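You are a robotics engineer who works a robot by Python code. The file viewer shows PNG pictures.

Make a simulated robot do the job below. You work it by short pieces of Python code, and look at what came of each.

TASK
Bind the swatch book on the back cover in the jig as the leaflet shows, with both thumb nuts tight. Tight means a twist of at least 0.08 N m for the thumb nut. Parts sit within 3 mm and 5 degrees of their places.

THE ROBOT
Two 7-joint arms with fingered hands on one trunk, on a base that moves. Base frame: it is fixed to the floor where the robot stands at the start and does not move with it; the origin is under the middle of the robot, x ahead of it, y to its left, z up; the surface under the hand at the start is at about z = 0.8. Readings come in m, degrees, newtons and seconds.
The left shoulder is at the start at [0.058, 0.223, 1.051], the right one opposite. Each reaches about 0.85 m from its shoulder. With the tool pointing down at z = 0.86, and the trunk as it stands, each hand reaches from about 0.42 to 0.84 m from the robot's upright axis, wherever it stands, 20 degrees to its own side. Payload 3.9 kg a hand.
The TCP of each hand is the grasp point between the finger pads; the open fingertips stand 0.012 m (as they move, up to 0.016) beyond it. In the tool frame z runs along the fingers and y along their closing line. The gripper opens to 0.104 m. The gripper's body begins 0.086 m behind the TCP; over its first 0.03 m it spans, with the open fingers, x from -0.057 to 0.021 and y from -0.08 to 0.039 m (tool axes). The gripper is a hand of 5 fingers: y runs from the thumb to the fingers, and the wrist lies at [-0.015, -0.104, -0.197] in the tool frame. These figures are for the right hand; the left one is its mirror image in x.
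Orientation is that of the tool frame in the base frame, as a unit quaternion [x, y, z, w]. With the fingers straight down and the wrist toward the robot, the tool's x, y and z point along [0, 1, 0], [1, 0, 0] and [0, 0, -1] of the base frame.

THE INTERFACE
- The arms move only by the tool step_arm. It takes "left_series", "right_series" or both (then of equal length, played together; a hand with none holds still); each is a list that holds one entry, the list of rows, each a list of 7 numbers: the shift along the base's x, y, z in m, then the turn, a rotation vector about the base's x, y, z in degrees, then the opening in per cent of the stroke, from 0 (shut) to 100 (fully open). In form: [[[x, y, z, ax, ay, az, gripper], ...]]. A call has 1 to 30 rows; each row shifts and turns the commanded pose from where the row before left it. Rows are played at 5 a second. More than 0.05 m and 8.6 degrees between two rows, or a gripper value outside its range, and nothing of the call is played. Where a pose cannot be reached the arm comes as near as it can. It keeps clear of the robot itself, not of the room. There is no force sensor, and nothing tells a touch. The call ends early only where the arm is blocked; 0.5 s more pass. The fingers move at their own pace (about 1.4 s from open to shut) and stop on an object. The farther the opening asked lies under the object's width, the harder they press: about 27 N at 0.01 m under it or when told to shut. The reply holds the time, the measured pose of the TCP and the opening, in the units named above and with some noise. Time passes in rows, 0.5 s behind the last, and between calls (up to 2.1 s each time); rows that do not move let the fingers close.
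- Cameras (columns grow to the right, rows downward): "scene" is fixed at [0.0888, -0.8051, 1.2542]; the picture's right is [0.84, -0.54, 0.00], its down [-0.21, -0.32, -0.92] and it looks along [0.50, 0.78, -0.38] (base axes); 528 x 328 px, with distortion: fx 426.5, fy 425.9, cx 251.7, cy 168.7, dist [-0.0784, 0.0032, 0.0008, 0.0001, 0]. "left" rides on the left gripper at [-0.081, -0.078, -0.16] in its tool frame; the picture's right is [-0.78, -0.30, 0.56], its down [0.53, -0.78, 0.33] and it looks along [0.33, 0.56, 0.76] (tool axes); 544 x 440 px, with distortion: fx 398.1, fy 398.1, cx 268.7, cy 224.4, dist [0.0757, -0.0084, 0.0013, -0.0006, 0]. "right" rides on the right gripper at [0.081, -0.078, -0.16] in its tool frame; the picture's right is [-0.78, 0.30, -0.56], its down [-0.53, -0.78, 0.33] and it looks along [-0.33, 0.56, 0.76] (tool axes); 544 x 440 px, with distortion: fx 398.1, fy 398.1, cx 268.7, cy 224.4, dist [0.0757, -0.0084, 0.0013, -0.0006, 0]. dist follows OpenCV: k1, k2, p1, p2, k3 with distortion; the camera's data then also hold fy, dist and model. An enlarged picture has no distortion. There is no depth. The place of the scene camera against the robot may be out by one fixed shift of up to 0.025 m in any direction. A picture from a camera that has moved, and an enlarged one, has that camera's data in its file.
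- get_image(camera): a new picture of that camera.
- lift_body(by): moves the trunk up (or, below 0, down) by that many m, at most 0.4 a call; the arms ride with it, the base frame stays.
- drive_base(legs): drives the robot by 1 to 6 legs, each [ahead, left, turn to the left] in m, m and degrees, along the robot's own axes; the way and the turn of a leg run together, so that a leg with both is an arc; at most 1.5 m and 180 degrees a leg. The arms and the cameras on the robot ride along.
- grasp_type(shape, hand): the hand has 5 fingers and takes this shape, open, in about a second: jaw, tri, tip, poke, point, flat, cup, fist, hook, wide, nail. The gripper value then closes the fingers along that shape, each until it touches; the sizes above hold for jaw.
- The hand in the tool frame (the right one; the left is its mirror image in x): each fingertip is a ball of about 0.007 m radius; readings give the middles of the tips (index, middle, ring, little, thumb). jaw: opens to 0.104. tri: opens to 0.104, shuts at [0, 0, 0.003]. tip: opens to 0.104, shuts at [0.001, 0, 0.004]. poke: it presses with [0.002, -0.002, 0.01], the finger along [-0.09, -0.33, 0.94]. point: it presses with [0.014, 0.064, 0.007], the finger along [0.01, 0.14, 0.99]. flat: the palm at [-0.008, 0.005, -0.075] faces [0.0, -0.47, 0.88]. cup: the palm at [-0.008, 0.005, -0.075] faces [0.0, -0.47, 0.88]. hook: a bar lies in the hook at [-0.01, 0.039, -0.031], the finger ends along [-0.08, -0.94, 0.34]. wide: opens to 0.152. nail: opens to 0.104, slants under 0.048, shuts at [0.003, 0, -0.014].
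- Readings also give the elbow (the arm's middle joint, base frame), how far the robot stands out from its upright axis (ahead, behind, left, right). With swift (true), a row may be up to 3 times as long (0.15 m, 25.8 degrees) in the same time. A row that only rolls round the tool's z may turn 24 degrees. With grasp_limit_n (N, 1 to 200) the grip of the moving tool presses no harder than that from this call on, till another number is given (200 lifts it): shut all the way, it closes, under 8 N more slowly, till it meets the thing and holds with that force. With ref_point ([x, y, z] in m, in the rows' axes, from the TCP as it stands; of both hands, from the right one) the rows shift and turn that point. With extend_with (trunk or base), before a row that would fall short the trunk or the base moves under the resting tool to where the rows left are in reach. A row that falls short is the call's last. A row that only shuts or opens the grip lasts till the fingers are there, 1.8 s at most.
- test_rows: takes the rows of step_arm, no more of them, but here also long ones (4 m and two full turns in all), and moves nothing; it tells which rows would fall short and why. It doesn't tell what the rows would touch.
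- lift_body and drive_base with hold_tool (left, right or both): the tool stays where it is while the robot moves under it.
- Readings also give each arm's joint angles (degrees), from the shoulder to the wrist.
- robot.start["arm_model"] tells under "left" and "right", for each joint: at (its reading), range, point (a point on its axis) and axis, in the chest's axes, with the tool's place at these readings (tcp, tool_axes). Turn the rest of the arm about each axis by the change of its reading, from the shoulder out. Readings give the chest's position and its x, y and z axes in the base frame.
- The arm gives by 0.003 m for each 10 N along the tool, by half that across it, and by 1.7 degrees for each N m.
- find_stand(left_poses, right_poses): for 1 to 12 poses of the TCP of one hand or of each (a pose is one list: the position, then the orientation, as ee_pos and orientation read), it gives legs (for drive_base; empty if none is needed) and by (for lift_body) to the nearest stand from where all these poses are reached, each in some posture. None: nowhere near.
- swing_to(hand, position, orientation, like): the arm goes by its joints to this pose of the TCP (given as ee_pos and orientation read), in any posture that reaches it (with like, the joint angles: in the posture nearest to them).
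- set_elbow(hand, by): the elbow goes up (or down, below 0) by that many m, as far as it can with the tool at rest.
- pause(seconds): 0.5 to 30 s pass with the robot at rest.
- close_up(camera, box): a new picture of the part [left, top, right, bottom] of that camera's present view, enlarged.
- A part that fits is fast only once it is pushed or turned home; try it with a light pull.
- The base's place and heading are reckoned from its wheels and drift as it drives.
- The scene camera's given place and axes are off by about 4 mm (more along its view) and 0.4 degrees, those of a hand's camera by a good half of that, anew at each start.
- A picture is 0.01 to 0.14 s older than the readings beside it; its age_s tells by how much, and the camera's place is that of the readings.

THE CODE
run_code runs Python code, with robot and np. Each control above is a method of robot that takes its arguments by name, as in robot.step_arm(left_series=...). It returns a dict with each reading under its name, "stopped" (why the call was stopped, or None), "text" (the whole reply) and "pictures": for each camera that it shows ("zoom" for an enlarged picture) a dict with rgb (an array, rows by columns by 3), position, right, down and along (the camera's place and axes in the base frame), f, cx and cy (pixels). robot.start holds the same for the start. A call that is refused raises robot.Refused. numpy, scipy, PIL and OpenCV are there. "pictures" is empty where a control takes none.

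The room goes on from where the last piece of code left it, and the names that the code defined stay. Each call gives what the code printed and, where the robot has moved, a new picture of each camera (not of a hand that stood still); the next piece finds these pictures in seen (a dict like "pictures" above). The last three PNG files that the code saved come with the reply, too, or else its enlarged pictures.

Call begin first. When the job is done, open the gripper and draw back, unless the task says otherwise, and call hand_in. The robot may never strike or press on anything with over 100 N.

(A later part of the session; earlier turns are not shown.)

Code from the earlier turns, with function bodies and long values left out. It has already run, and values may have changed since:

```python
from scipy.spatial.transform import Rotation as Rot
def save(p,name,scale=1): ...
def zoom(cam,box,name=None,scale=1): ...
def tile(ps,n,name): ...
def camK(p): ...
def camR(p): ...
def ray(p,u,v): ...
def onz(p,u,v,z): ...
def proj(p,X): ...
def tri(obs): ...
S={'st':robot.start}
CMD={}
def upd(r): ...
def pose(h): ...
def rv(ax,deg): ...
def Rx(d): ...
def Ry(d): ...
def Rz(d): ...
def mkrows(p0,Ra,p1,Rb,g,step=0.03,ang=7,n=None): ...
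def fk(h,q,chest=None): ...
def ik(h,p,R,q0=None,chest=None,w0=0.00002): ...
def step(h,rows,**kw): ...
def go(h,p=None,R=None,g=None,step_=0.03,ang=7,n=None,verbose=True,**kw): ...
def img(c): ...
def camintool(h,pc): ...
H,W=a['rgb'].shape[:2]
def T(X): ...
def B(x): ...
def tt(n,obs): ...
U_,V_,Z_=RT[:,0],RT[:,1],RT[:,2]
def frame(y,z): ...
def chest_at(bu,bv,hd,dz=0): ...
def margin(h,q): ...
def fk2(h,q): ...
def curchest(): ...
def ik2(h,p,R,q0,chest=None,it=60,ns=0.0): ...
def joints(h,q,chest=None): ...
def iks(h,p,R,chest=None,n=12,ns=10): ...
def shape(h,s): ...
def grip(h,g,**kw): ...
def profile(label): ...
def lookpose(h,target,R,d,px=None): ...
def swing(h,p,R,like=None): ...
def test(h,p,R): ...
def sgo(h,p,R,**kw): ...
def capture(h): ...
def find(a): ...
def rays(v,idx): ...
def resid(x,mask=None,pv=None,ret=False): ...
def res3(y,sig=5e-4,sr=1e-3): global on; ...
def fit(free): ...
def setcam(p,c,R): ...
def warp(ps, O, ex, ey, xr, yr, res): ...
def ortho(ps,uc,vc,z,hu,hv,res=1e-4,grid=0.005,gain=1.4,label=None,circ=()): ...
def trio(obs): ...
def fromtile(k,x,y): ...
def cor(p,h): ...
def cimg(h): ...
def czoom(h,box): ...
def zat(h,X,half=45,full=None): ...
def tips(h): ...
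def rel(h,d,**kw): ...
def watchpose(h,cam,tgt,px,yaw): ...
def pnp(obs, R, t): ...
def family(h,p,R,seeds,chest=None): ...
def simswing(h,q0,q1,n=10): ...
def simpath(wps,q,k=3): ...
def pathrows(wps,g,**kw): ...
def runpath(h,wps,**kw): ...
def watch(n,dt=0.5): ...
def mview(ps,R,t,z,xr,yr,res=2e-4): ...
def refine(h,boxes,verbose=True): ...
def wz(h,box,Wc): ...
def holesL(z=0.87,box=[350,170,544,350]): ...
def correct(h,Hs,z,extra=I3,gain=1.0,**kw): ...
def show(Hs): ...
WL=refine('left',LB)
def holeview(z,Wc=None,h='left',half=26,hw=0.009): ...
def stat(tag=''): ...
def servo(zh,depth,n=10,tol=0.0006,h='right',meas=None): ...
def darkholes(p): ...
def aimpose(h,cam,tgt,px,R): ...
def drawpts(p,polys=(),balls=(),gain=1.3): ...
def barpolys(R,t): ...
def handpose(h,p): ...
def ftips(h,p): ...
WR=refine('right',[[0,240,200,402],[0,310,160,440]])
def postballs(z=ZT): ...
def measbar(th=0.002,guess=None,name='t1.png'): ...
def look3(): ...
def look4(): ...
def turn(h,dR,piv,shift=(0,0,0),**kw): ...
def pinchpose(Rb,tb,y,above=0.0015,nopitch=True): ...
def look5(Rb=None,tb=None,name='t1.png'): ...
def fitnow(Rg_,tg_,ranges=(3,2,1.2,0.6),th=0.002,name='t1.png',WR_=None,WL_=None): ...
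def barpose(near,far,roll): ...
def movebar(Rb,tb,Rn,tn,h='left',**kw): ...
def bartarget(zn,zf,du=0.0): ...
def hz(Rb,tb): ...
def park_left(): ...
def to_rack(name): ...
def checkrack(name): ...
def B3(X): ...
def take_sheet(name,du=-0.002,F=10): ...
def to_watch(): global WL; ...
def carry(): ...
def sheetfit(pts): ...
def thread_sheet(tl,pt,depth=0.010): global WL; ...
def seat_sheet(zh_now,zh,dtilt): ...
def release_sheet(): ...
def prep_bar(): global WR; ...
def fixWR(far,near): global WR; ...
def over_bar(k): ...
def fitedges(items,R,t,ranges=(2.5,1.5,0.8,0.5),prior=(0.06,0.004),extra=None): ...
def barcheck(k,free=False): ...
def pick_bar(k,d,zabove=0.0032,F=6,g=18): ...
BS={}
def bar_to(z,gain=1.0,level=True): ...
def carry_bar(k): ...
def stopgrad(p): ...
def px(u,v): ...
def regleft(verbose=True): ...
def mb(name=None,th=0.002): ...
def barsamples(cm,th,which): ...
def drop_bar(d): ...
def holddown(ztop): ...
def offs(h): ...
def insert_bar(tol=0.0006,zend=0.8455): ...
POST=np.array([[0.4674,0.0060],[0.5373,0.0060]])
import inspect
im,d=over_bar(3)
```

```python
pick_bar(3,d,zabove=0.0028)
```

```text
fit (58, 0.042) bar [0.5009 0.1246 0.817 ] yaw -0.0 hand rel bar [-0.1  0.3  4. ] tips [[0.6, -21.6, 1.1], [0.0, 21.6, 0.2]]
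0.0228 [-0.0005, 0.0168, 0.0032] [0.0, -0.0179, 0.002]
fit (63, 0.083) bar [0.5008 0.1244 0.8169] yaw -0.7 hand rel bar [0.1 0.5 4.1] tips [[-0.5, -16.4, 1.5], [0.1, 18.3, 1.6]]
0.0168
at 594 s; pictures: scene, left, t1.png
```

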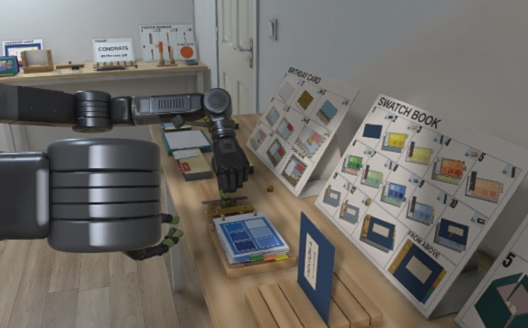

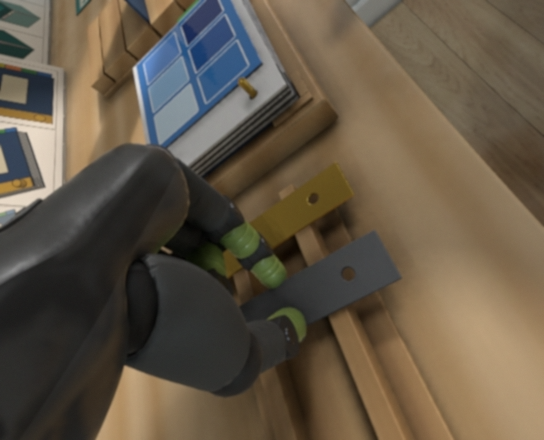

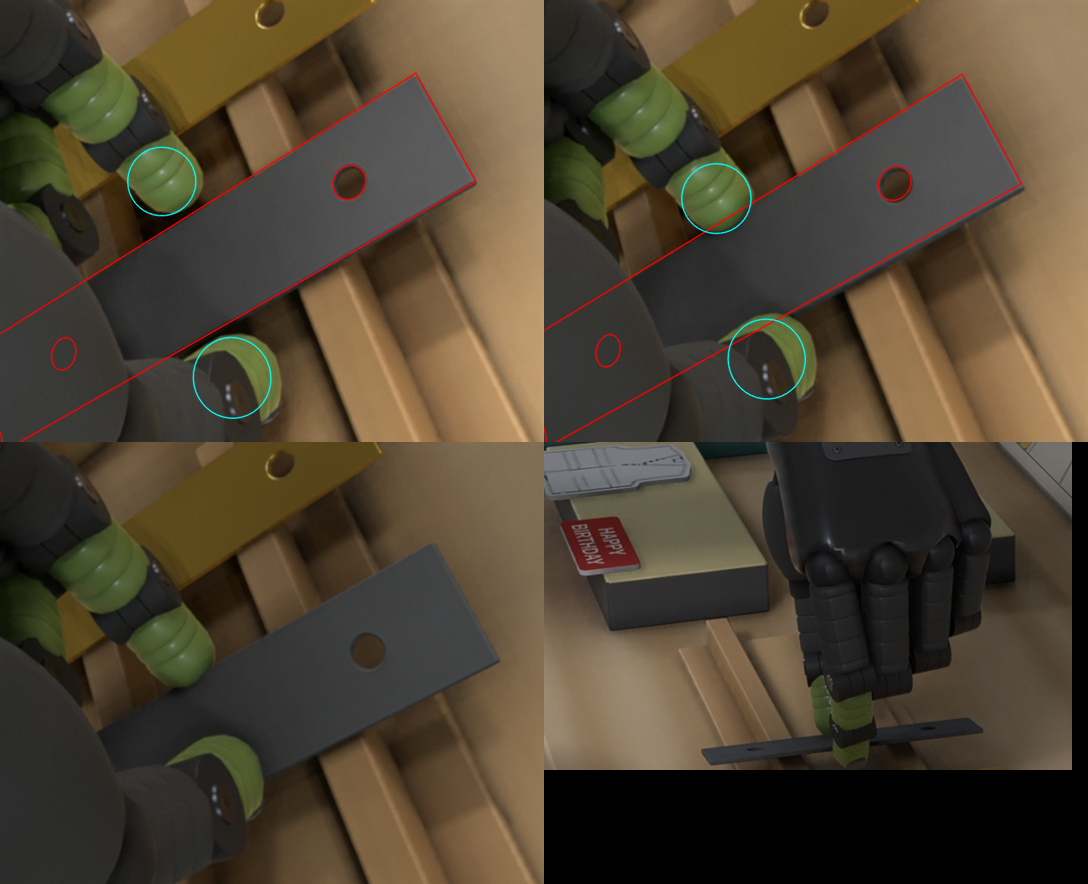

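```python
rel('left',[0,0,0.008],step_=0.004,verbose=False);grip('left',27);upd(robot.pause(seconds=0.5))
im,d=barcheck(3,free=True)
tile([im,zoom('scene',[190,180,278,235]),wz('right',[150,310,290,424],WR)],2,'t1.png')
```

```text
fit (60, 0.066) bar [0.5008 0.1284 0.817 ] yaw -1.6 hand rel bar [-0.3 -3.  17. ] tips [[-0.4, -24.0, 13.6], [-0.2, 19.1, 13.4]]
at 596 s; pictures: scene, left, t1.png
```

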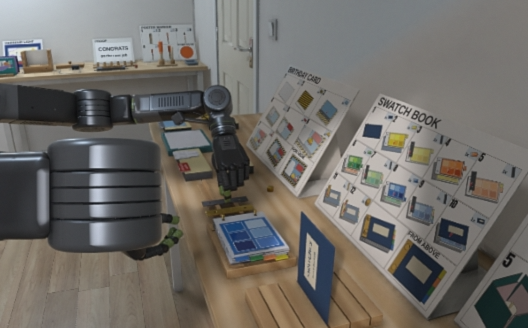

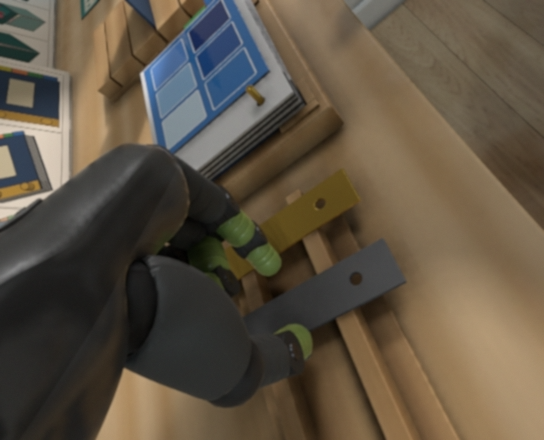

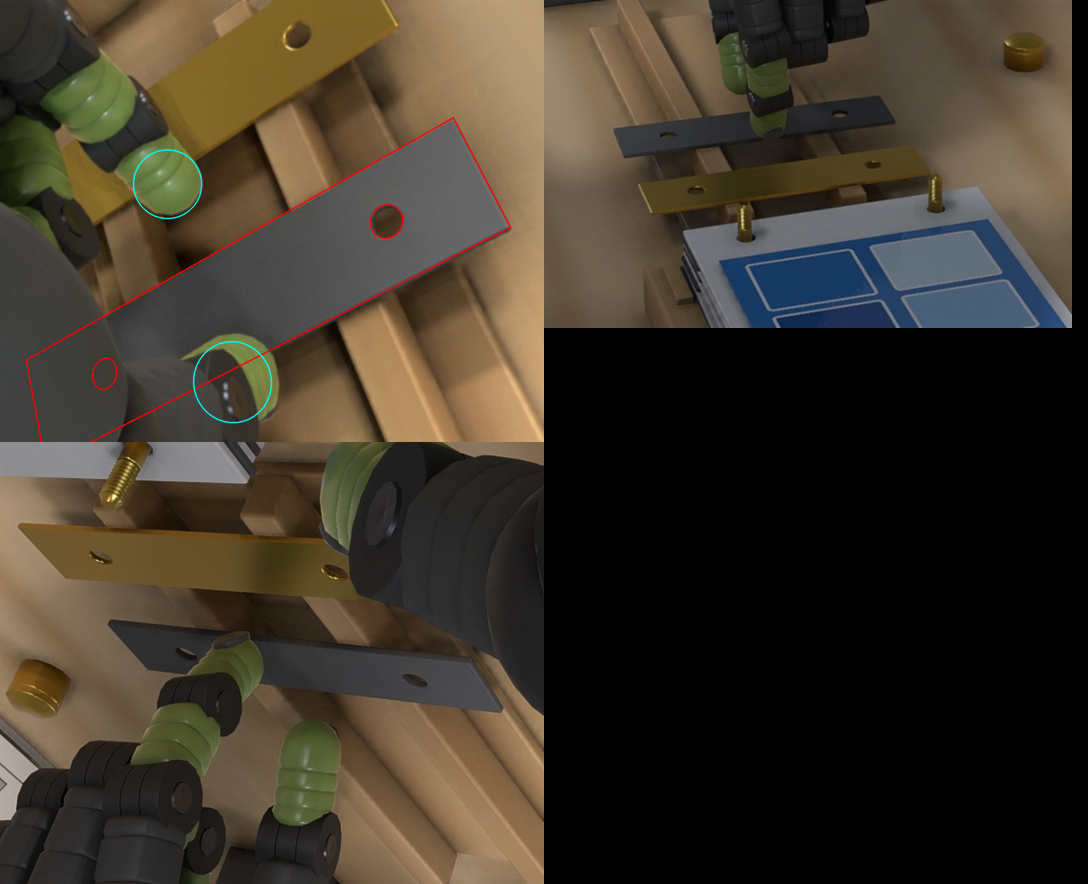

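```python
pick_bar(3,d,zabove=0.0012)
```

```text
fit (63, 0.064) bar [0.5021 0.1284 0.8171] yaw -1.9 hand rel bar [-0.1  1.1  3.7] tips [[-0.8, -19.8, 0.2], [0.7, 23.2, 0.1]]
0.0217 [0.0005, 0.0181, 0.0043] [0.0, -0.0163, 0.0025]
fit (62, 0.16) bar [0.5016 0.1253 0.8171] yaw -1.3 hand rel bar [0.5 2.5 4.2] tips [[0.4, -15.7, 0.5], [1.0, 18.7, 1.2]]
0.0217
at 603 s; pictures: scene, left, t1.png
```

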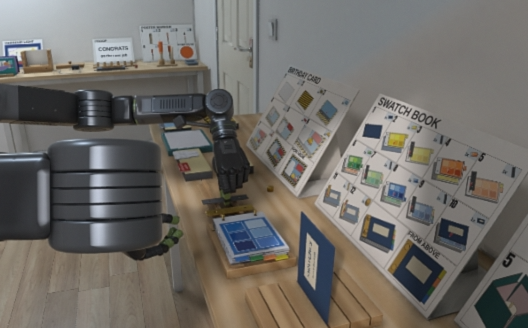

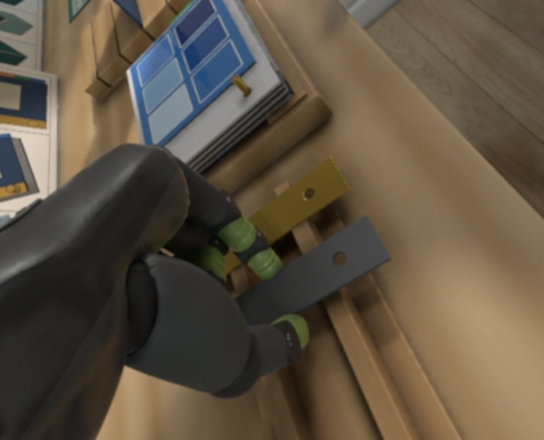

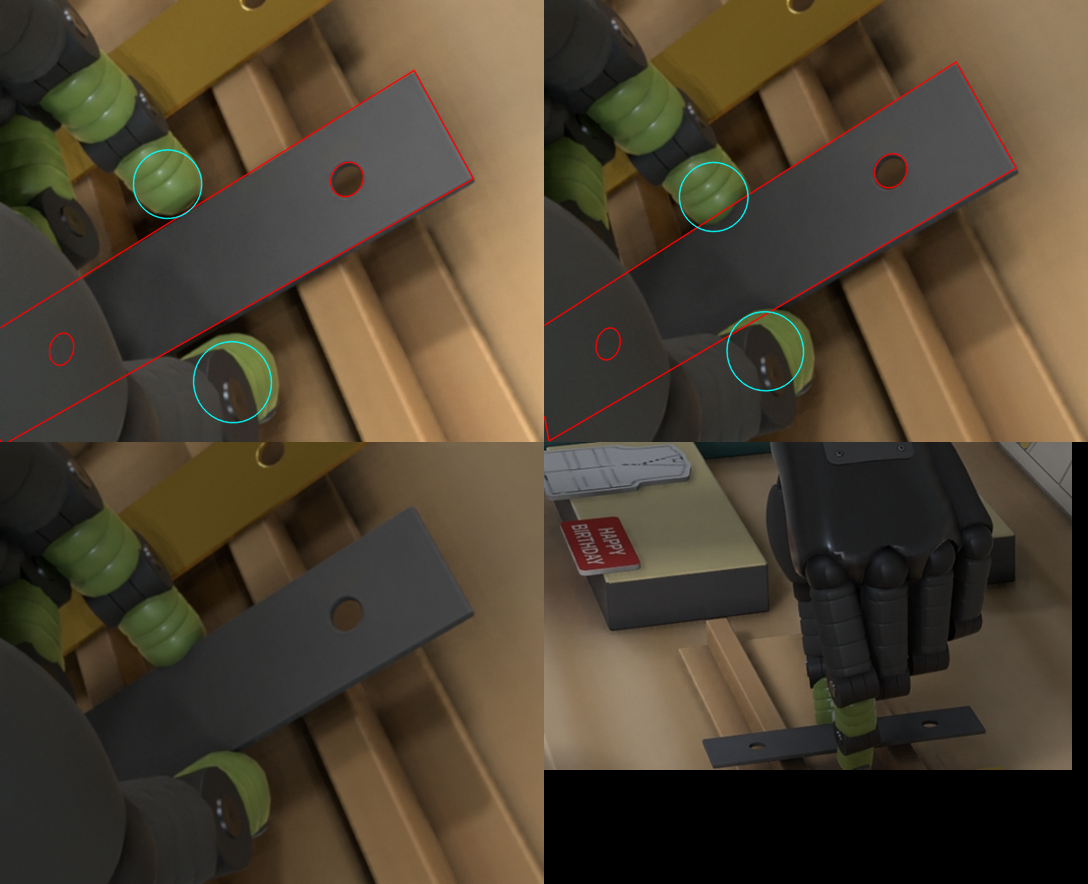

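```python
upd(robot.pause(seconds=2));o=S['st']['left_opening'];print(o,S['st']['left_fingertips'])
if o>0.0205:
    carry_bar(3);Hs=mb('t1.png')
```

```text
0.0217 [[0.0005, 0.0181, 0.0043], [0.0079, -0.0021, -0.0594], [0.0244, -0.0039, -0.0662], [0.0376, -0.0053, -0.0717], [0.0, -0.0163, 0.0025]]
reg [ 1.  -0.9] 0.97 fit (77, 0.046) roll -3.9 pitch -0.3 err [[0.87, -3.73], [0.96, -4.9]] z [0.8581 0.8584] open 0.0217
at 610 s; pictures: scene, left, t1.png
```

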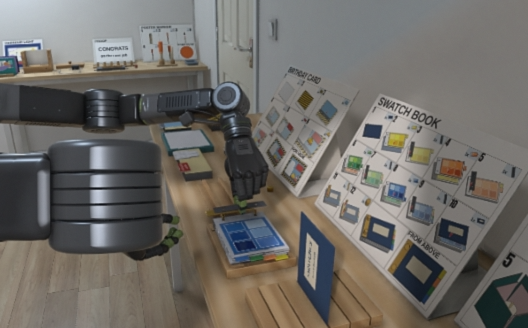

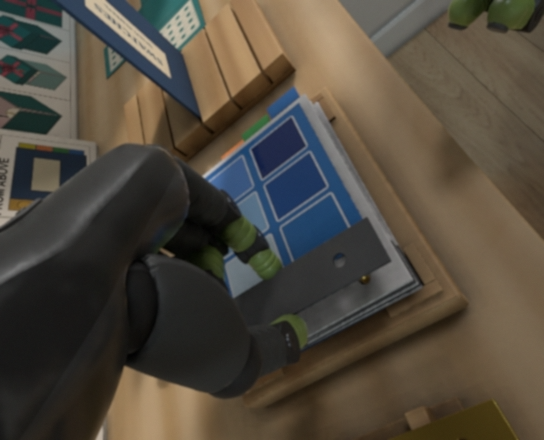

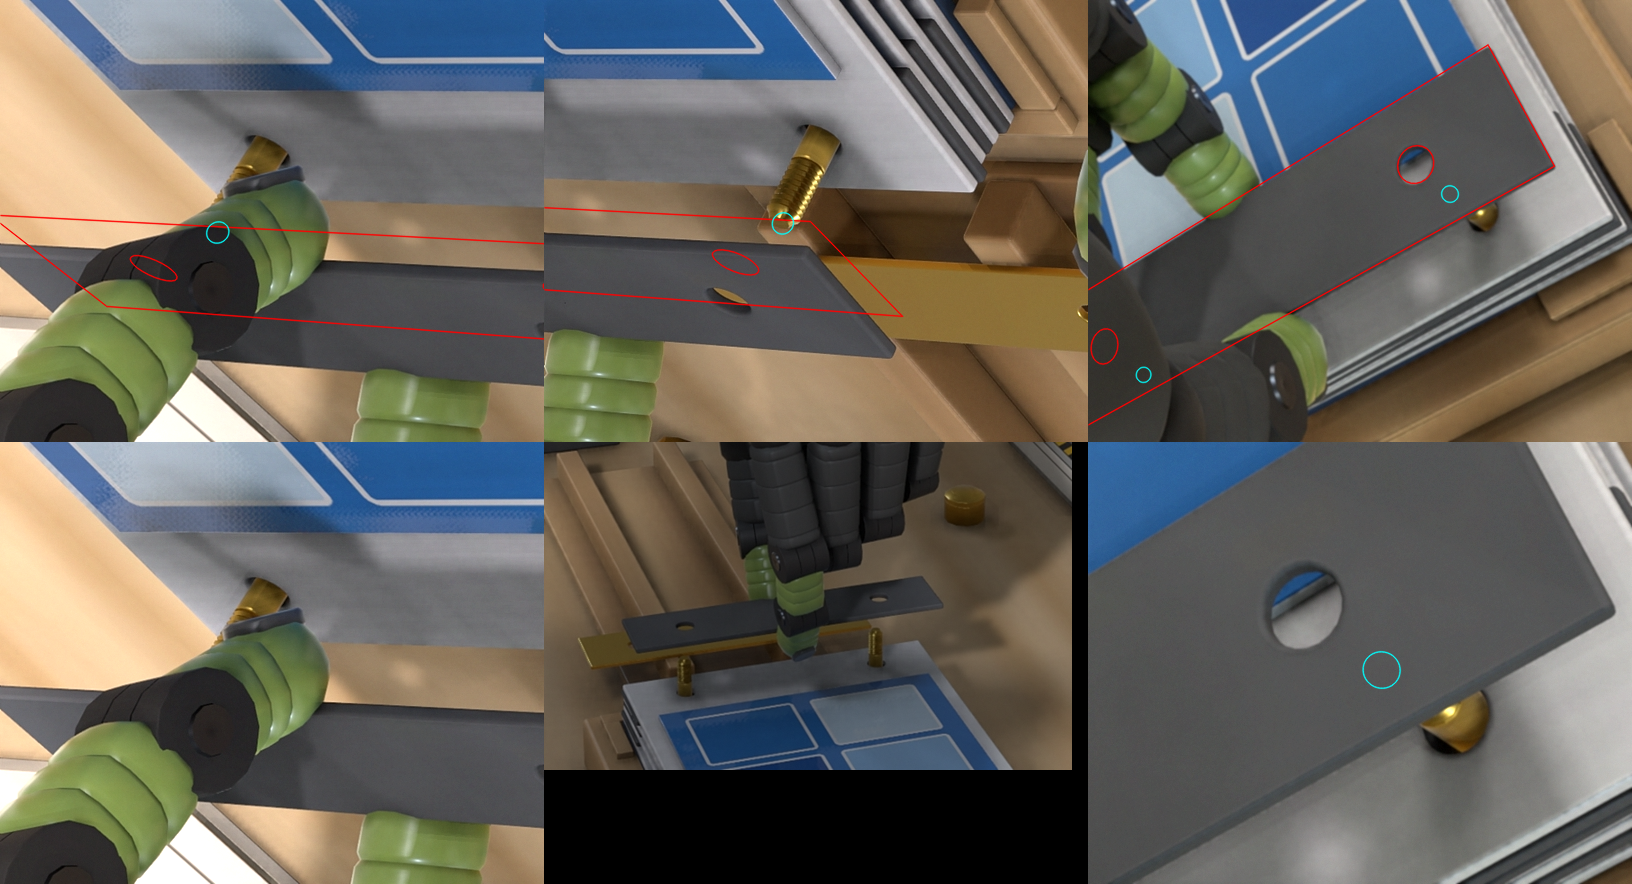

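```python
d=regleft()
l=czoom('left',[220,200,420,362]);l=setcam(l,l['position']+d,camR(l));r2=wz('right',[135,285,235,366],WR)
R,t=BS['R'],BS['t']
for nm,pt_ in [('hole',(0,-.035,0)),('c1',(.012,-.055,0)),('c2',(-.012,-.055,0))]:
    print(nm,proj(l,t+R@pt_),proj(r2,t+R@pt_))
obs=[(l,(0,-.035,0),(1415-1088,164)),(l,(.012,-.055,0),(1488-1088,45)),(l,(-.012,-.055,0),(1553-1088,167)),(r2,(0,-.035,0),(728-W,300)),(r2,(.012,-.055,0),(809-W,253)),(r2,(-.012,-.055,0),(895-W,350))]
R2,t2,e=pnp(obs,R,t);print(T(t2),T(t),e,np.degrees(Rot.from_matrix(R2@R.T).as_rotvec()))
hp,hR=handpose('left',l);BS['G']=(hR.T@R2,hR.T@(t2-hp));Hs=mb('t1.png')
print(T(ftips('left',l)[[0,4]]))
```

```text
reg [ 1.  -0.9] 0.96 hole [[327.0628 163.9689]] [[191.0588 261.9679]]
c1 [[399.5742  44.4337]] [[265.9591 221.0281]]
c2 [[465.9748 165.6754]] [[358.0384 315.871 ]]
[0.503  0.0034 0.8649] [0.5035 0.0018 0.8593] [-5.3 -0.1 -0.8 -0.9 -0.5  0.4  1.5 -1.2  0.2 -0.4  3.6  1.3] [ 1.1318 -2.4882 -0.2825]
reg [ 1.  -0.9] 0.97 fit (144, 0.047) roll -0.6 pitch -0.7 err [[0.09, -1.35], [0.17, -2.42]] z [0.8627 0.8635] open 0.0217
[[ 0.5037 -0.0134  0.861 ]
 [ 0.5034  0.0211  0.8616]]
at 610 s; pictures: t1.png
```

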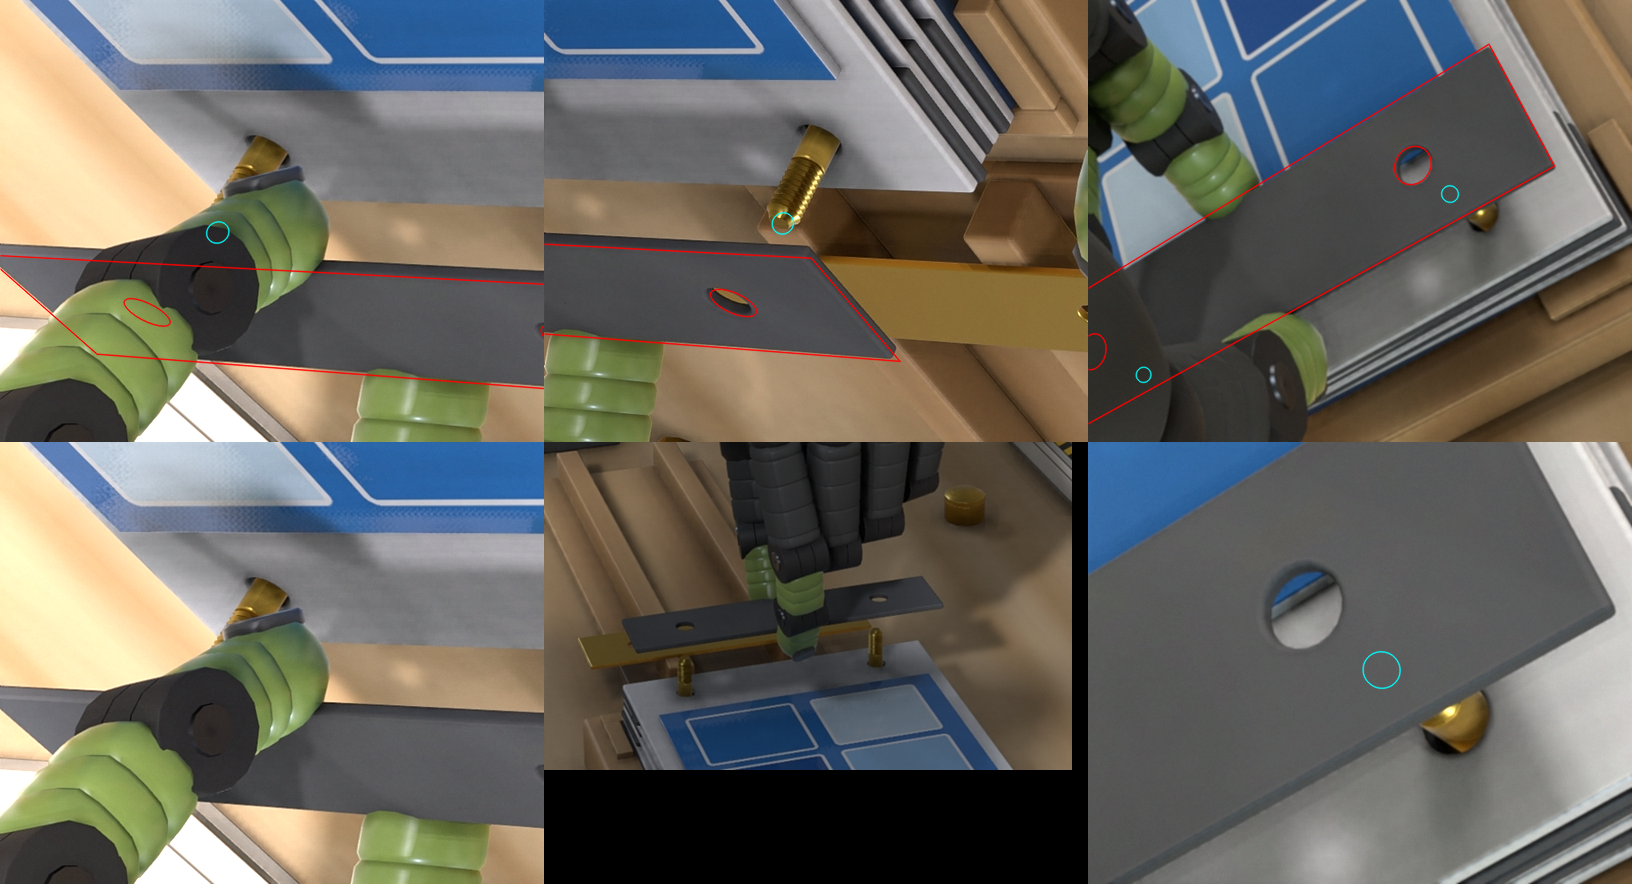

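```python
bar_to(0.8560);Hs=mb();bar_to(0.8542,0.6);Hs=mb('t1.png')
```

```text
reg [-0.7  0.2] 0.96 fit (149, 0.028) roll 0.6 pitch 0.7 err [[-0.23, -1.08], [-0.16, 0.71]] z [0.8569 0.8561] open 0.0232
reg [ 1.  -0.6] 0.95 fit (143, 0.044) roll 0.3 pitch 0.1 err [[-0.28, -0.2], [-0.19, 0.63]] z [0.8538 0.8537] open 0.0232
at 613 s; pictures: scene, left, t1.png
```

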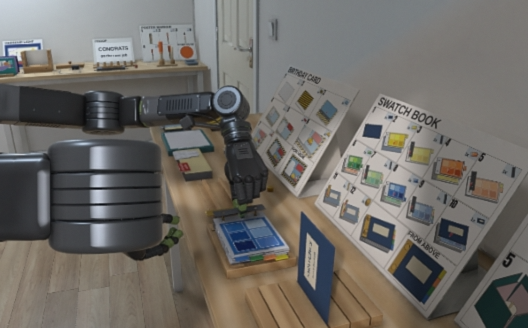

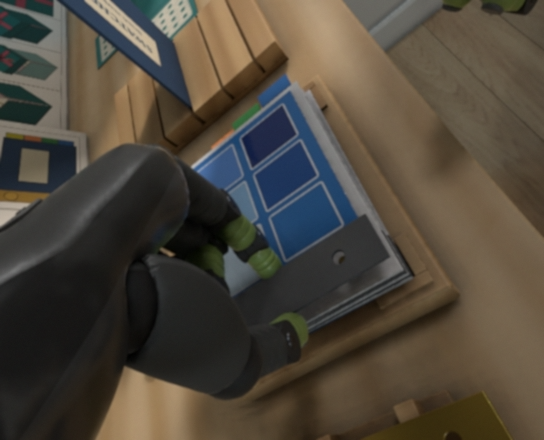

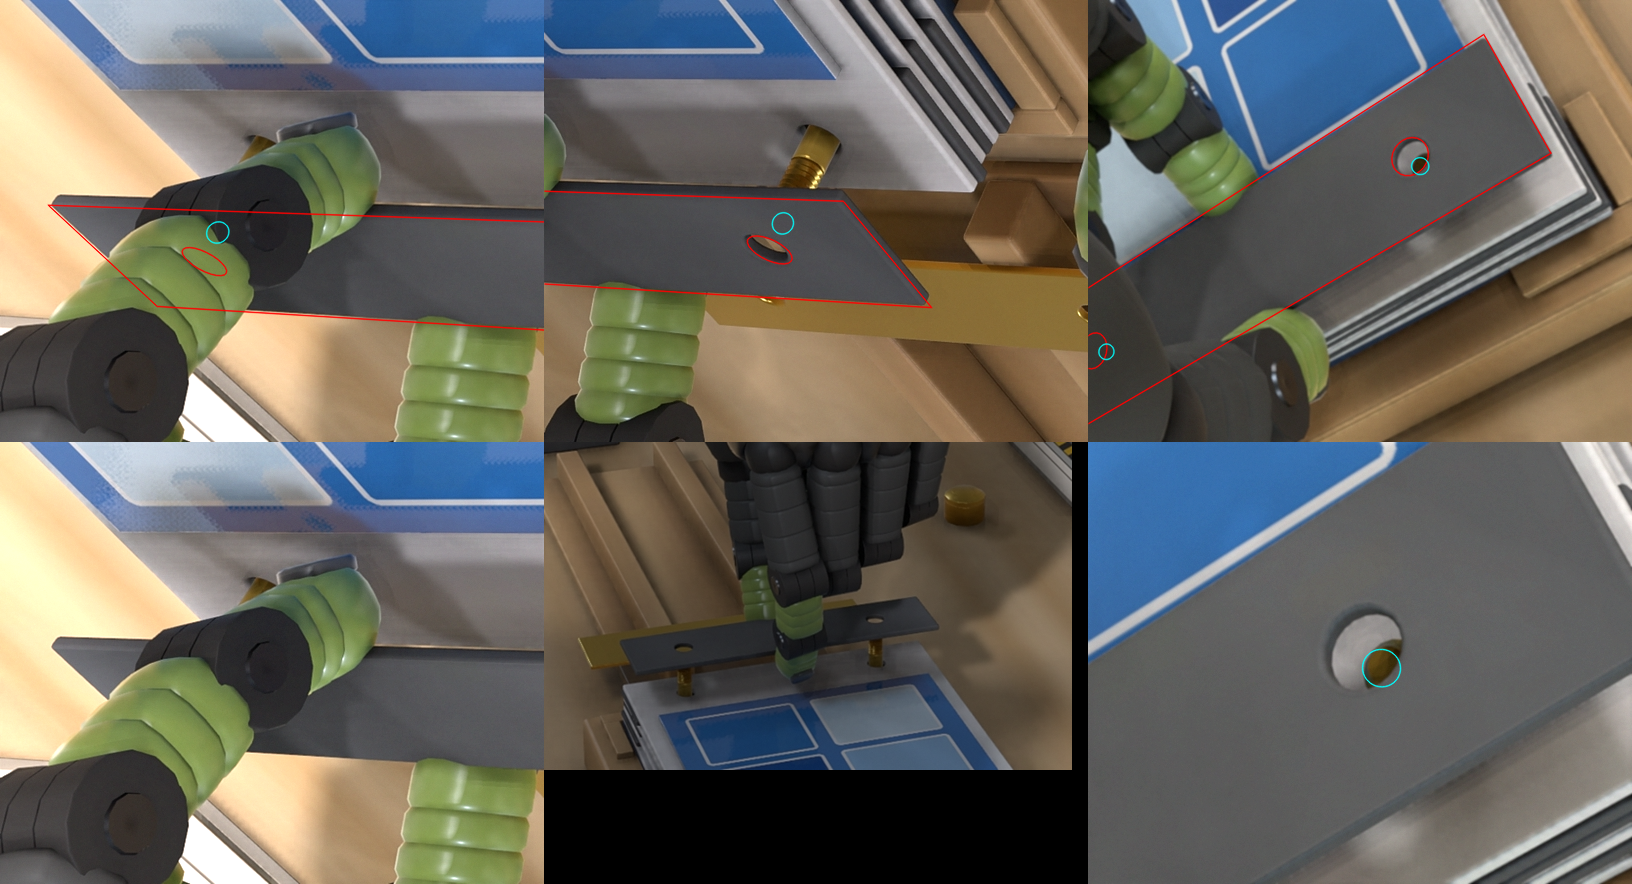

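```python
print(insert_bar(zend=0.8492))
```

```text
reg [ 1.  -0.6] 0.95 fit (144, 0.045) roll 0.2 pitch 0.4 err [[-0.27, -0.98], [-0.19, 0.4]] z [0.8543 0.8538] open 0.0232
reg [ 0.8 -0.3] 0.96 fit (140, 0.048) roll 0.3 pitch 0.5 err [[-0.52, -0.91], [-0.43, -0.15]] z [0.8531 0.8525] open 0.0232
reg [ 0.9 -0.4] 0.97 fit (141, 0.054) roll -0.1 pitch 0.1 err [[0.38, -0.86], [0.48, -0.69]] z [0.8524 0.8522] open 0.0232
reg [ 1. -0.] 0.96 fit (119, 0.061) roll -0.0 pitch 0.5 err [[-1.69, -0.21], [-1.63, -2.33]] z [0.8534 0.8528] open 0.0232
reg [ 0.8 -0.7] 0.95 fit (126, 0.043) roll 0.4 pitch -0.3 err [[0.83, 0.38], [0.93, 0.7]] z [0.8526 0.8531] open 0.0238
reg [ 0.9 -0.6] 0.95 fit (128, 0.044) roll 0.4 pitch -0.3 err [[0.62, 0.18], [0.72, 0.53]] z [0.8523 0.8528] open 0.0238
reg [ 1.1 -0.9] 0.95 fit (141, 0.031) roll -0.1 pitch -0.1 err [[0.28, -0.22], [0.37, 0.08]] z [0.8531 0.8533] open 0.0238
reg [ 0.3 -0.5] 0.93 fit (125, 0.043) roll 0.6 pitch 0.6 err [[-0.88, 0.18], [-0.78, 0.2]] z [0.8518 0.8511] open 0.0238
reg [ 0.6 -0.2] 0.95 fit (129, 0.03) roll -1.1 pitch 2.9 err [[0.45, 2.6], [0.4, -0.25]] z [0.8515 0.848 ] open 0.0224
uneven
reg [ 0.6 -0.2] 0.95 fit (129, 0.038) roll -1.1 pitch 2.9 err [[0.45, 2.6], [0.4, -0.25]] z [0.8516 0.848 ] open 0.0224
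False
at 622 s; pictures: scene, left, t1.png
```

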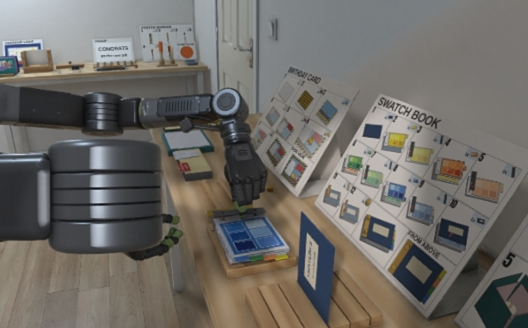

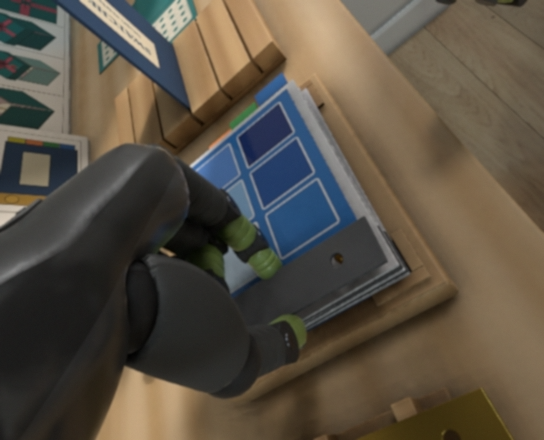

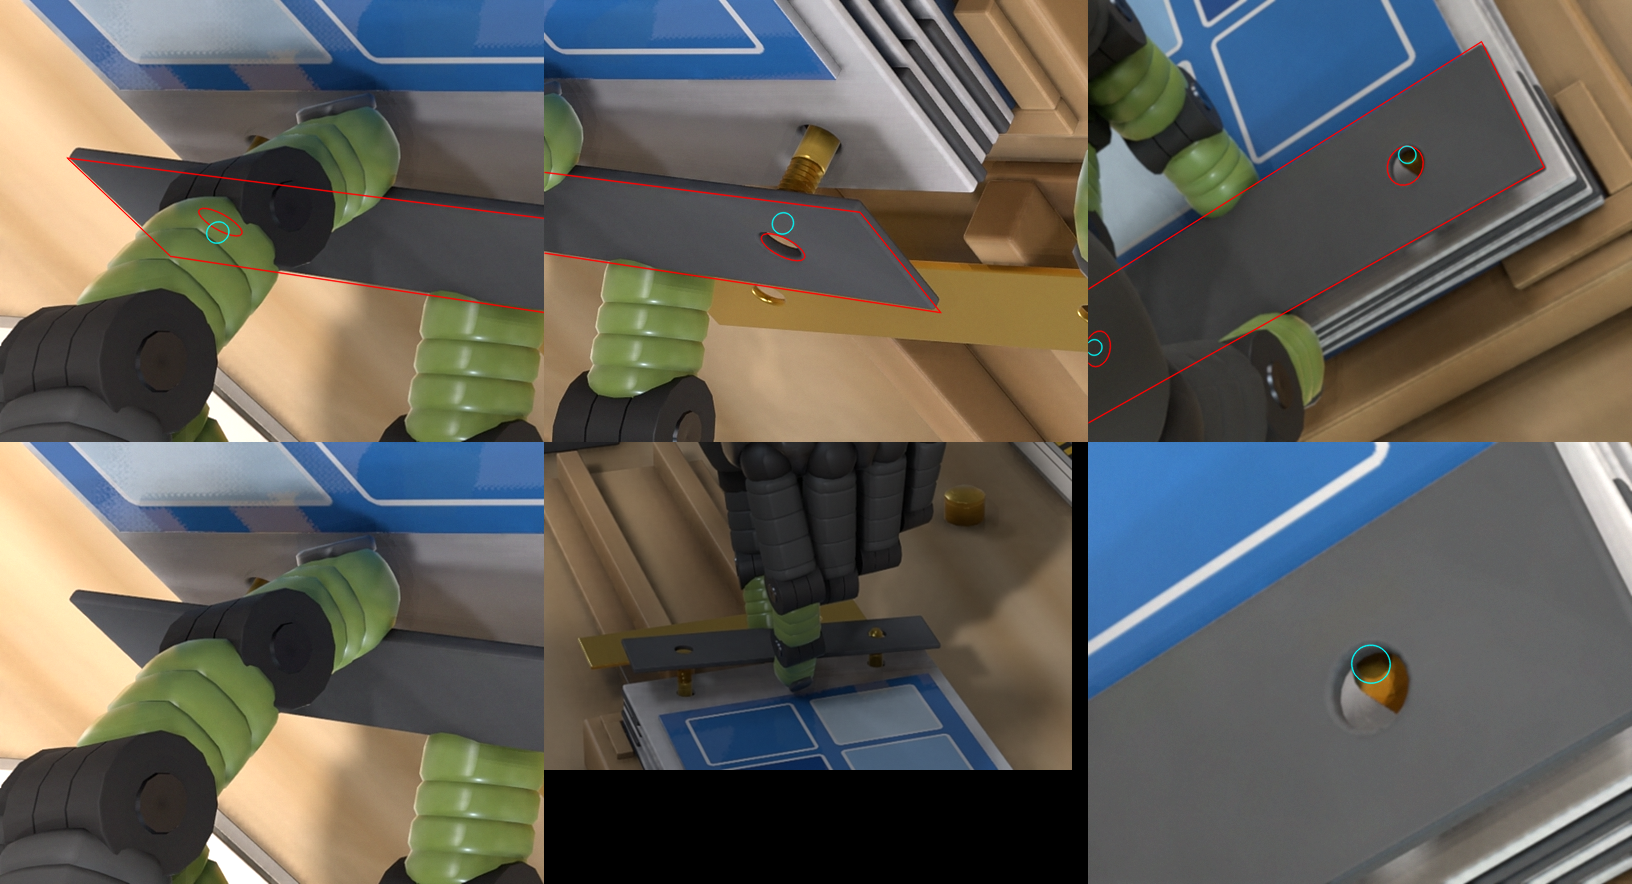

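```python
turn('left',Rz(1.8),[*POST[1],0.85],[0,0,0],n=3);upd(robot.pause(seconds=0.5));Hs=mb('t1.png');print(S['st']['left_fingertips'])
```

```text
left at [ 0.4867 -0.1228  0.8518] err [-0.0002 -0.0003  0.002 ] [-0.1  0.  -0.1] open 0.0228 q [77.0, 25.1, -64.5, 60.4, 100.6, -75.3, -60.8]
reg [ 0.2 -1. ] 0.98 fit (142, 0.052) roll -1.1 pitch 3.0 err [[-0.78, -2.08], [-0.81, -0.06]] z [0.8516 0.8479] open 0.0228
[[0.0003, 0.0184, 0.0023], [0.0075, -0.002, -0.0579], [0.0252, -0.0038, -0.0644], [0.0374, -0.0051, -0.0713], [0.0002, -0.0174, 0.0029]]
at 624 s; pictures: scene, t1.png
```

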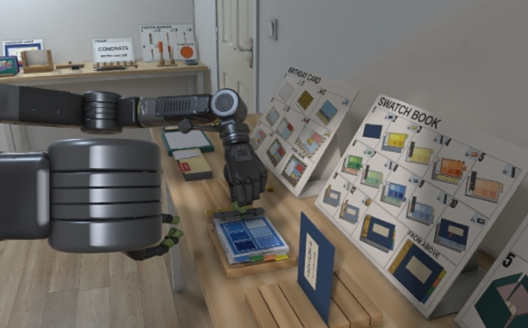

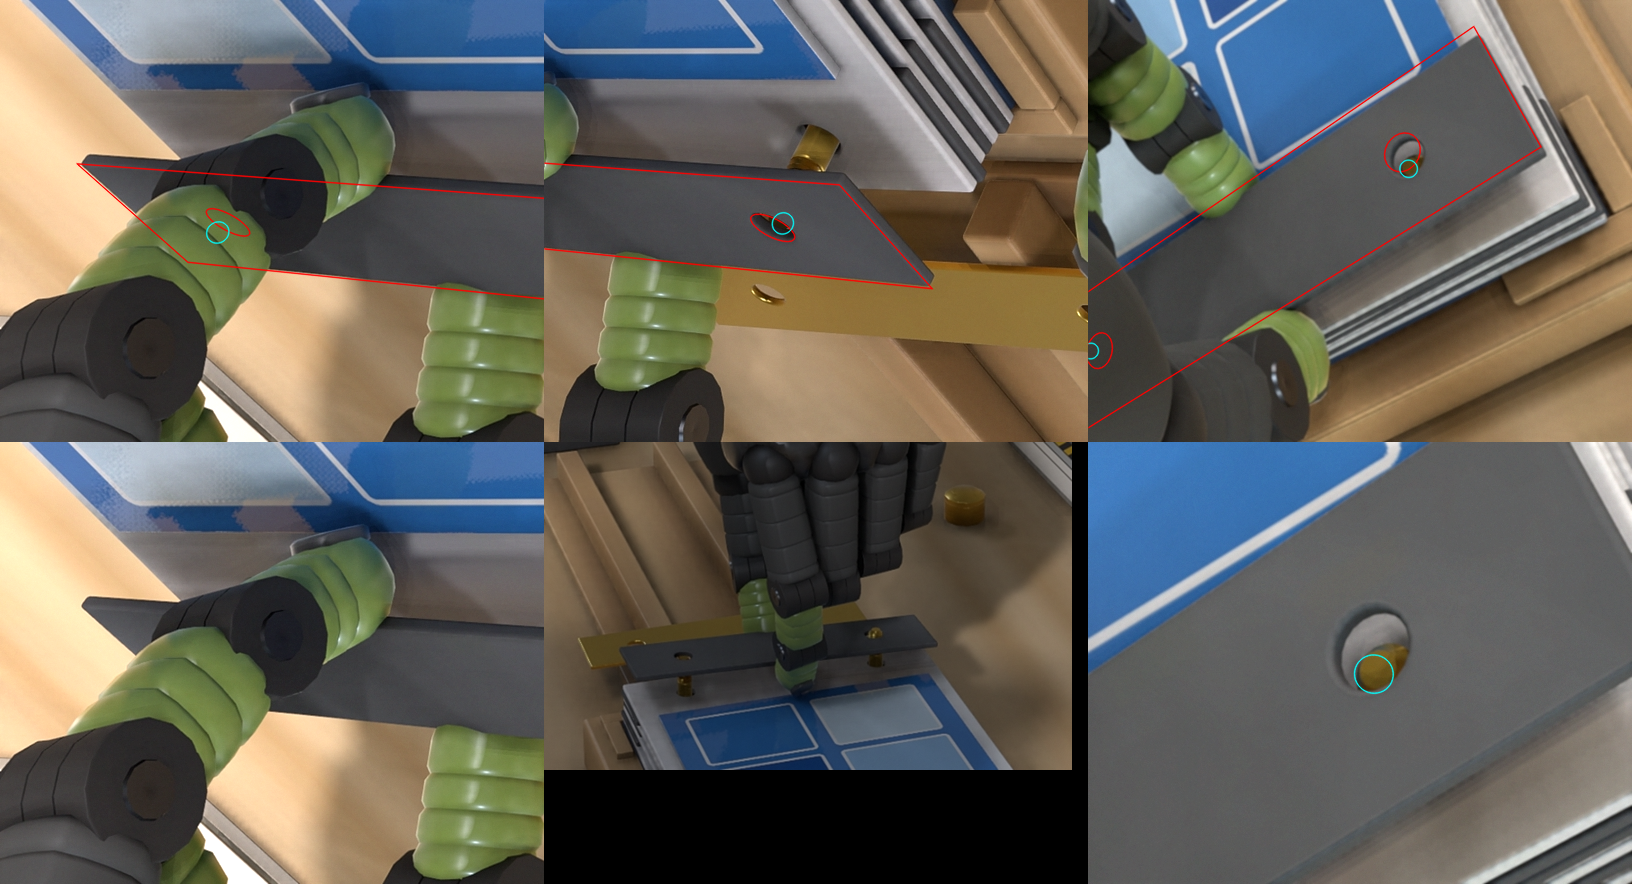

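```python
turn('left',rv(V_,-1.6)@Rz(-0.7),[*POST[1],0.848],[0.0003,0,0],n=4);upd(robot.pause(seconds=0.5));Hs=mb('t1.png');print(S['st']['left_fingertips'])
```

```text
left at [ 0.4877 -0.1232  0.8532] err [ 0.0005 -0.001   0.0044] [0.1 0.4 0.1] open 0.0228 q [76.8, 25.6, -64.5, 61.6, 100.1, -74.8, -61.2]
reg [0.2 0.4] 0.93 fit (136, 0.052) roll -0.7 pitch 0.7 err [[-0.45, -0.28], [-0.35, 0.28]] z [0.8504 0.8496] open 0.0228
[[0.0003, 0.0184, 0.0023], [0.0075, -0.002, -0.0579], [0.0252, -0.0038, -0.0644], [0.0374, -0.0051, -0.0713], [0.0002, -0.0174, 0.0029]]
at 626 s; pictures: scene, t1.png
```

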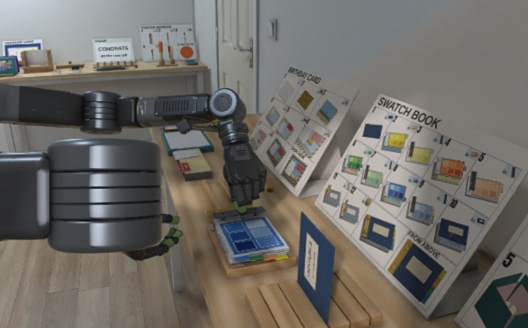

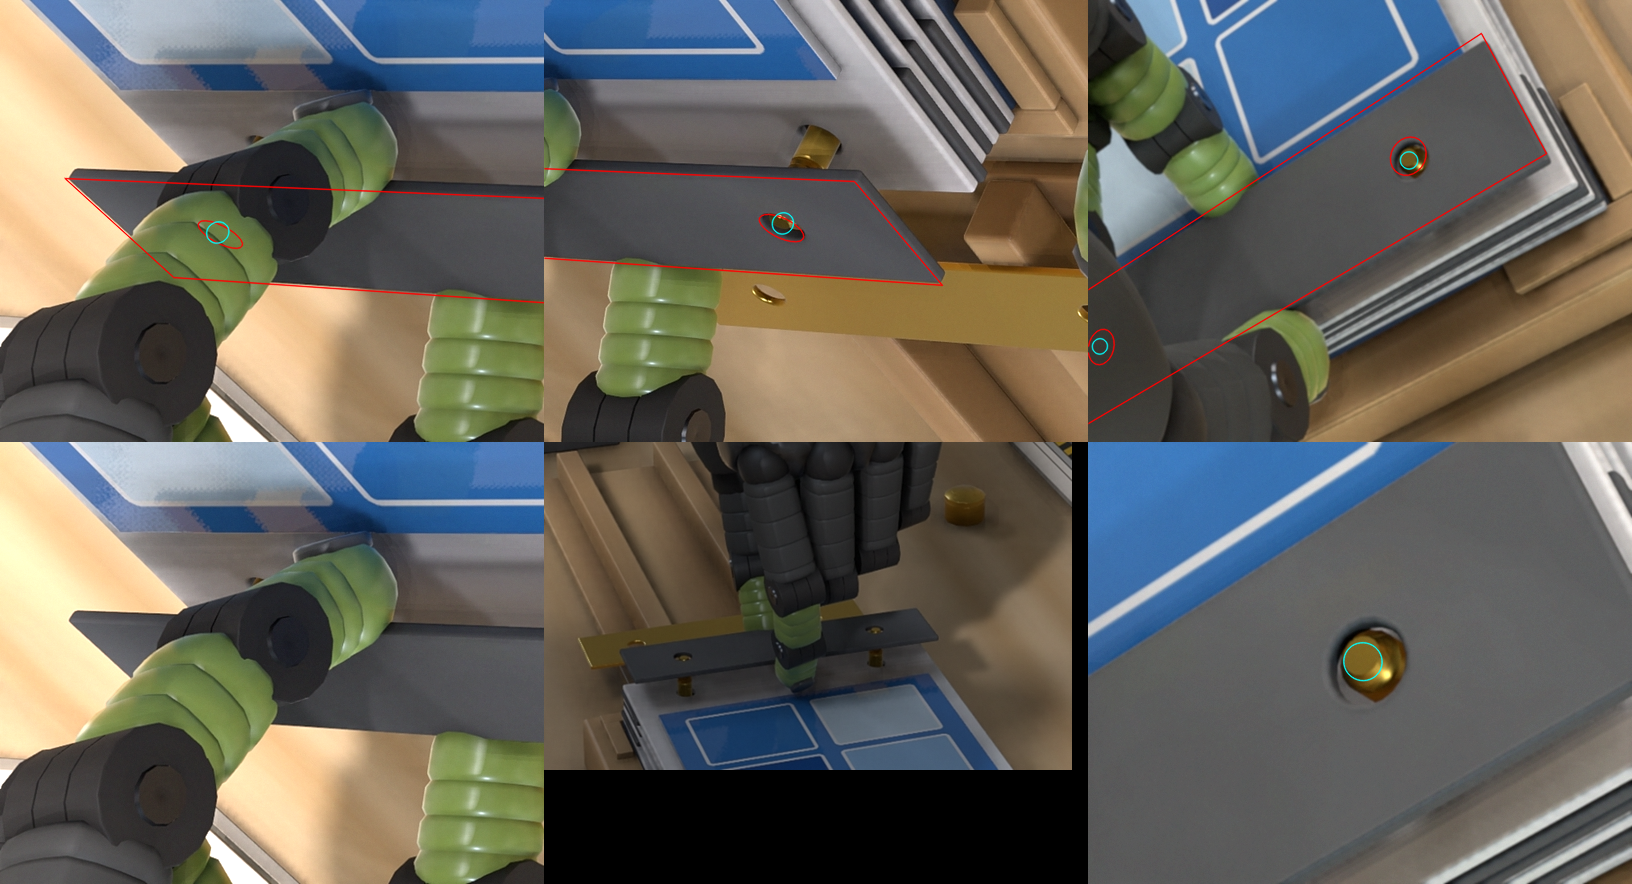

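```python
turn('left',rv(U_,-4),[0.5025,-0.011,0.850],[0.0,0,-0.0005],n=5);upd(robot.pause(seconds=0.5));Hs=mb('t1.png');print(S['st']['left_fingertips'])
```

```text
left at [ 0.488  -0.1232  0.8492] err [ 0.0008 -0.0009  0.0022] [0.1 0.1 0.1] open 0.0222 q [74.8, 26.3, -62.3, 61.3, 102.1, -73.6, -64.1]
reg [ 0.7 -0.8] 0.91 fit (115, 0.057) roll -3.6 pitch -1.2 err [[-0.2, -0.2], [-0.12, 1.03]] z [0.846  0.8475] open 0.0211
[[-0.0013, 0.0149, 0.0031], [0.0075, -0.002, -0.0579], [0.0244, -0.0041, -0.066], [0.0374, -0.0051, -0.0713], [-0.0003, -0.0141, 0.0026]]
at 628 s; pictures: scene, left, t1.png
```

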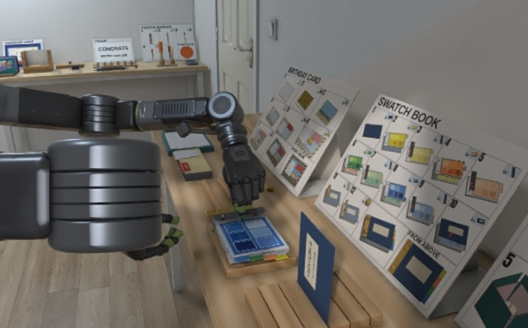

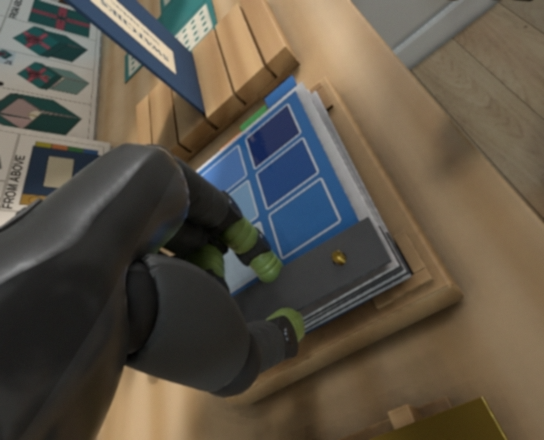

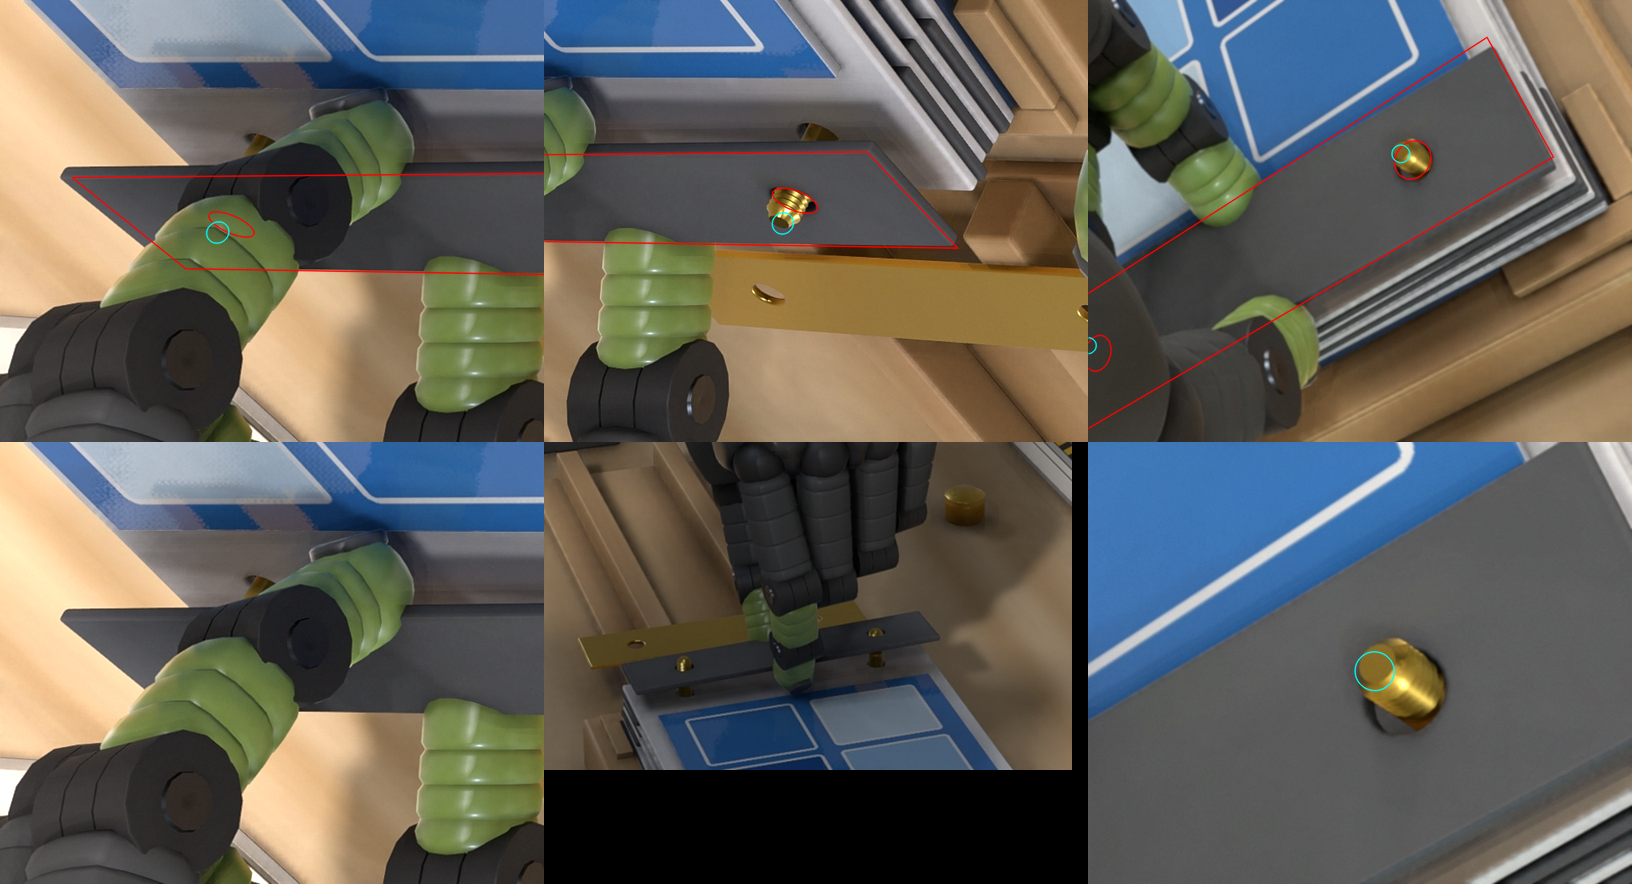

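```python
tile(drop_bar(0),2,'t1.png')
```

```text
at 631 s; pictures: scene, left, t1.png
```

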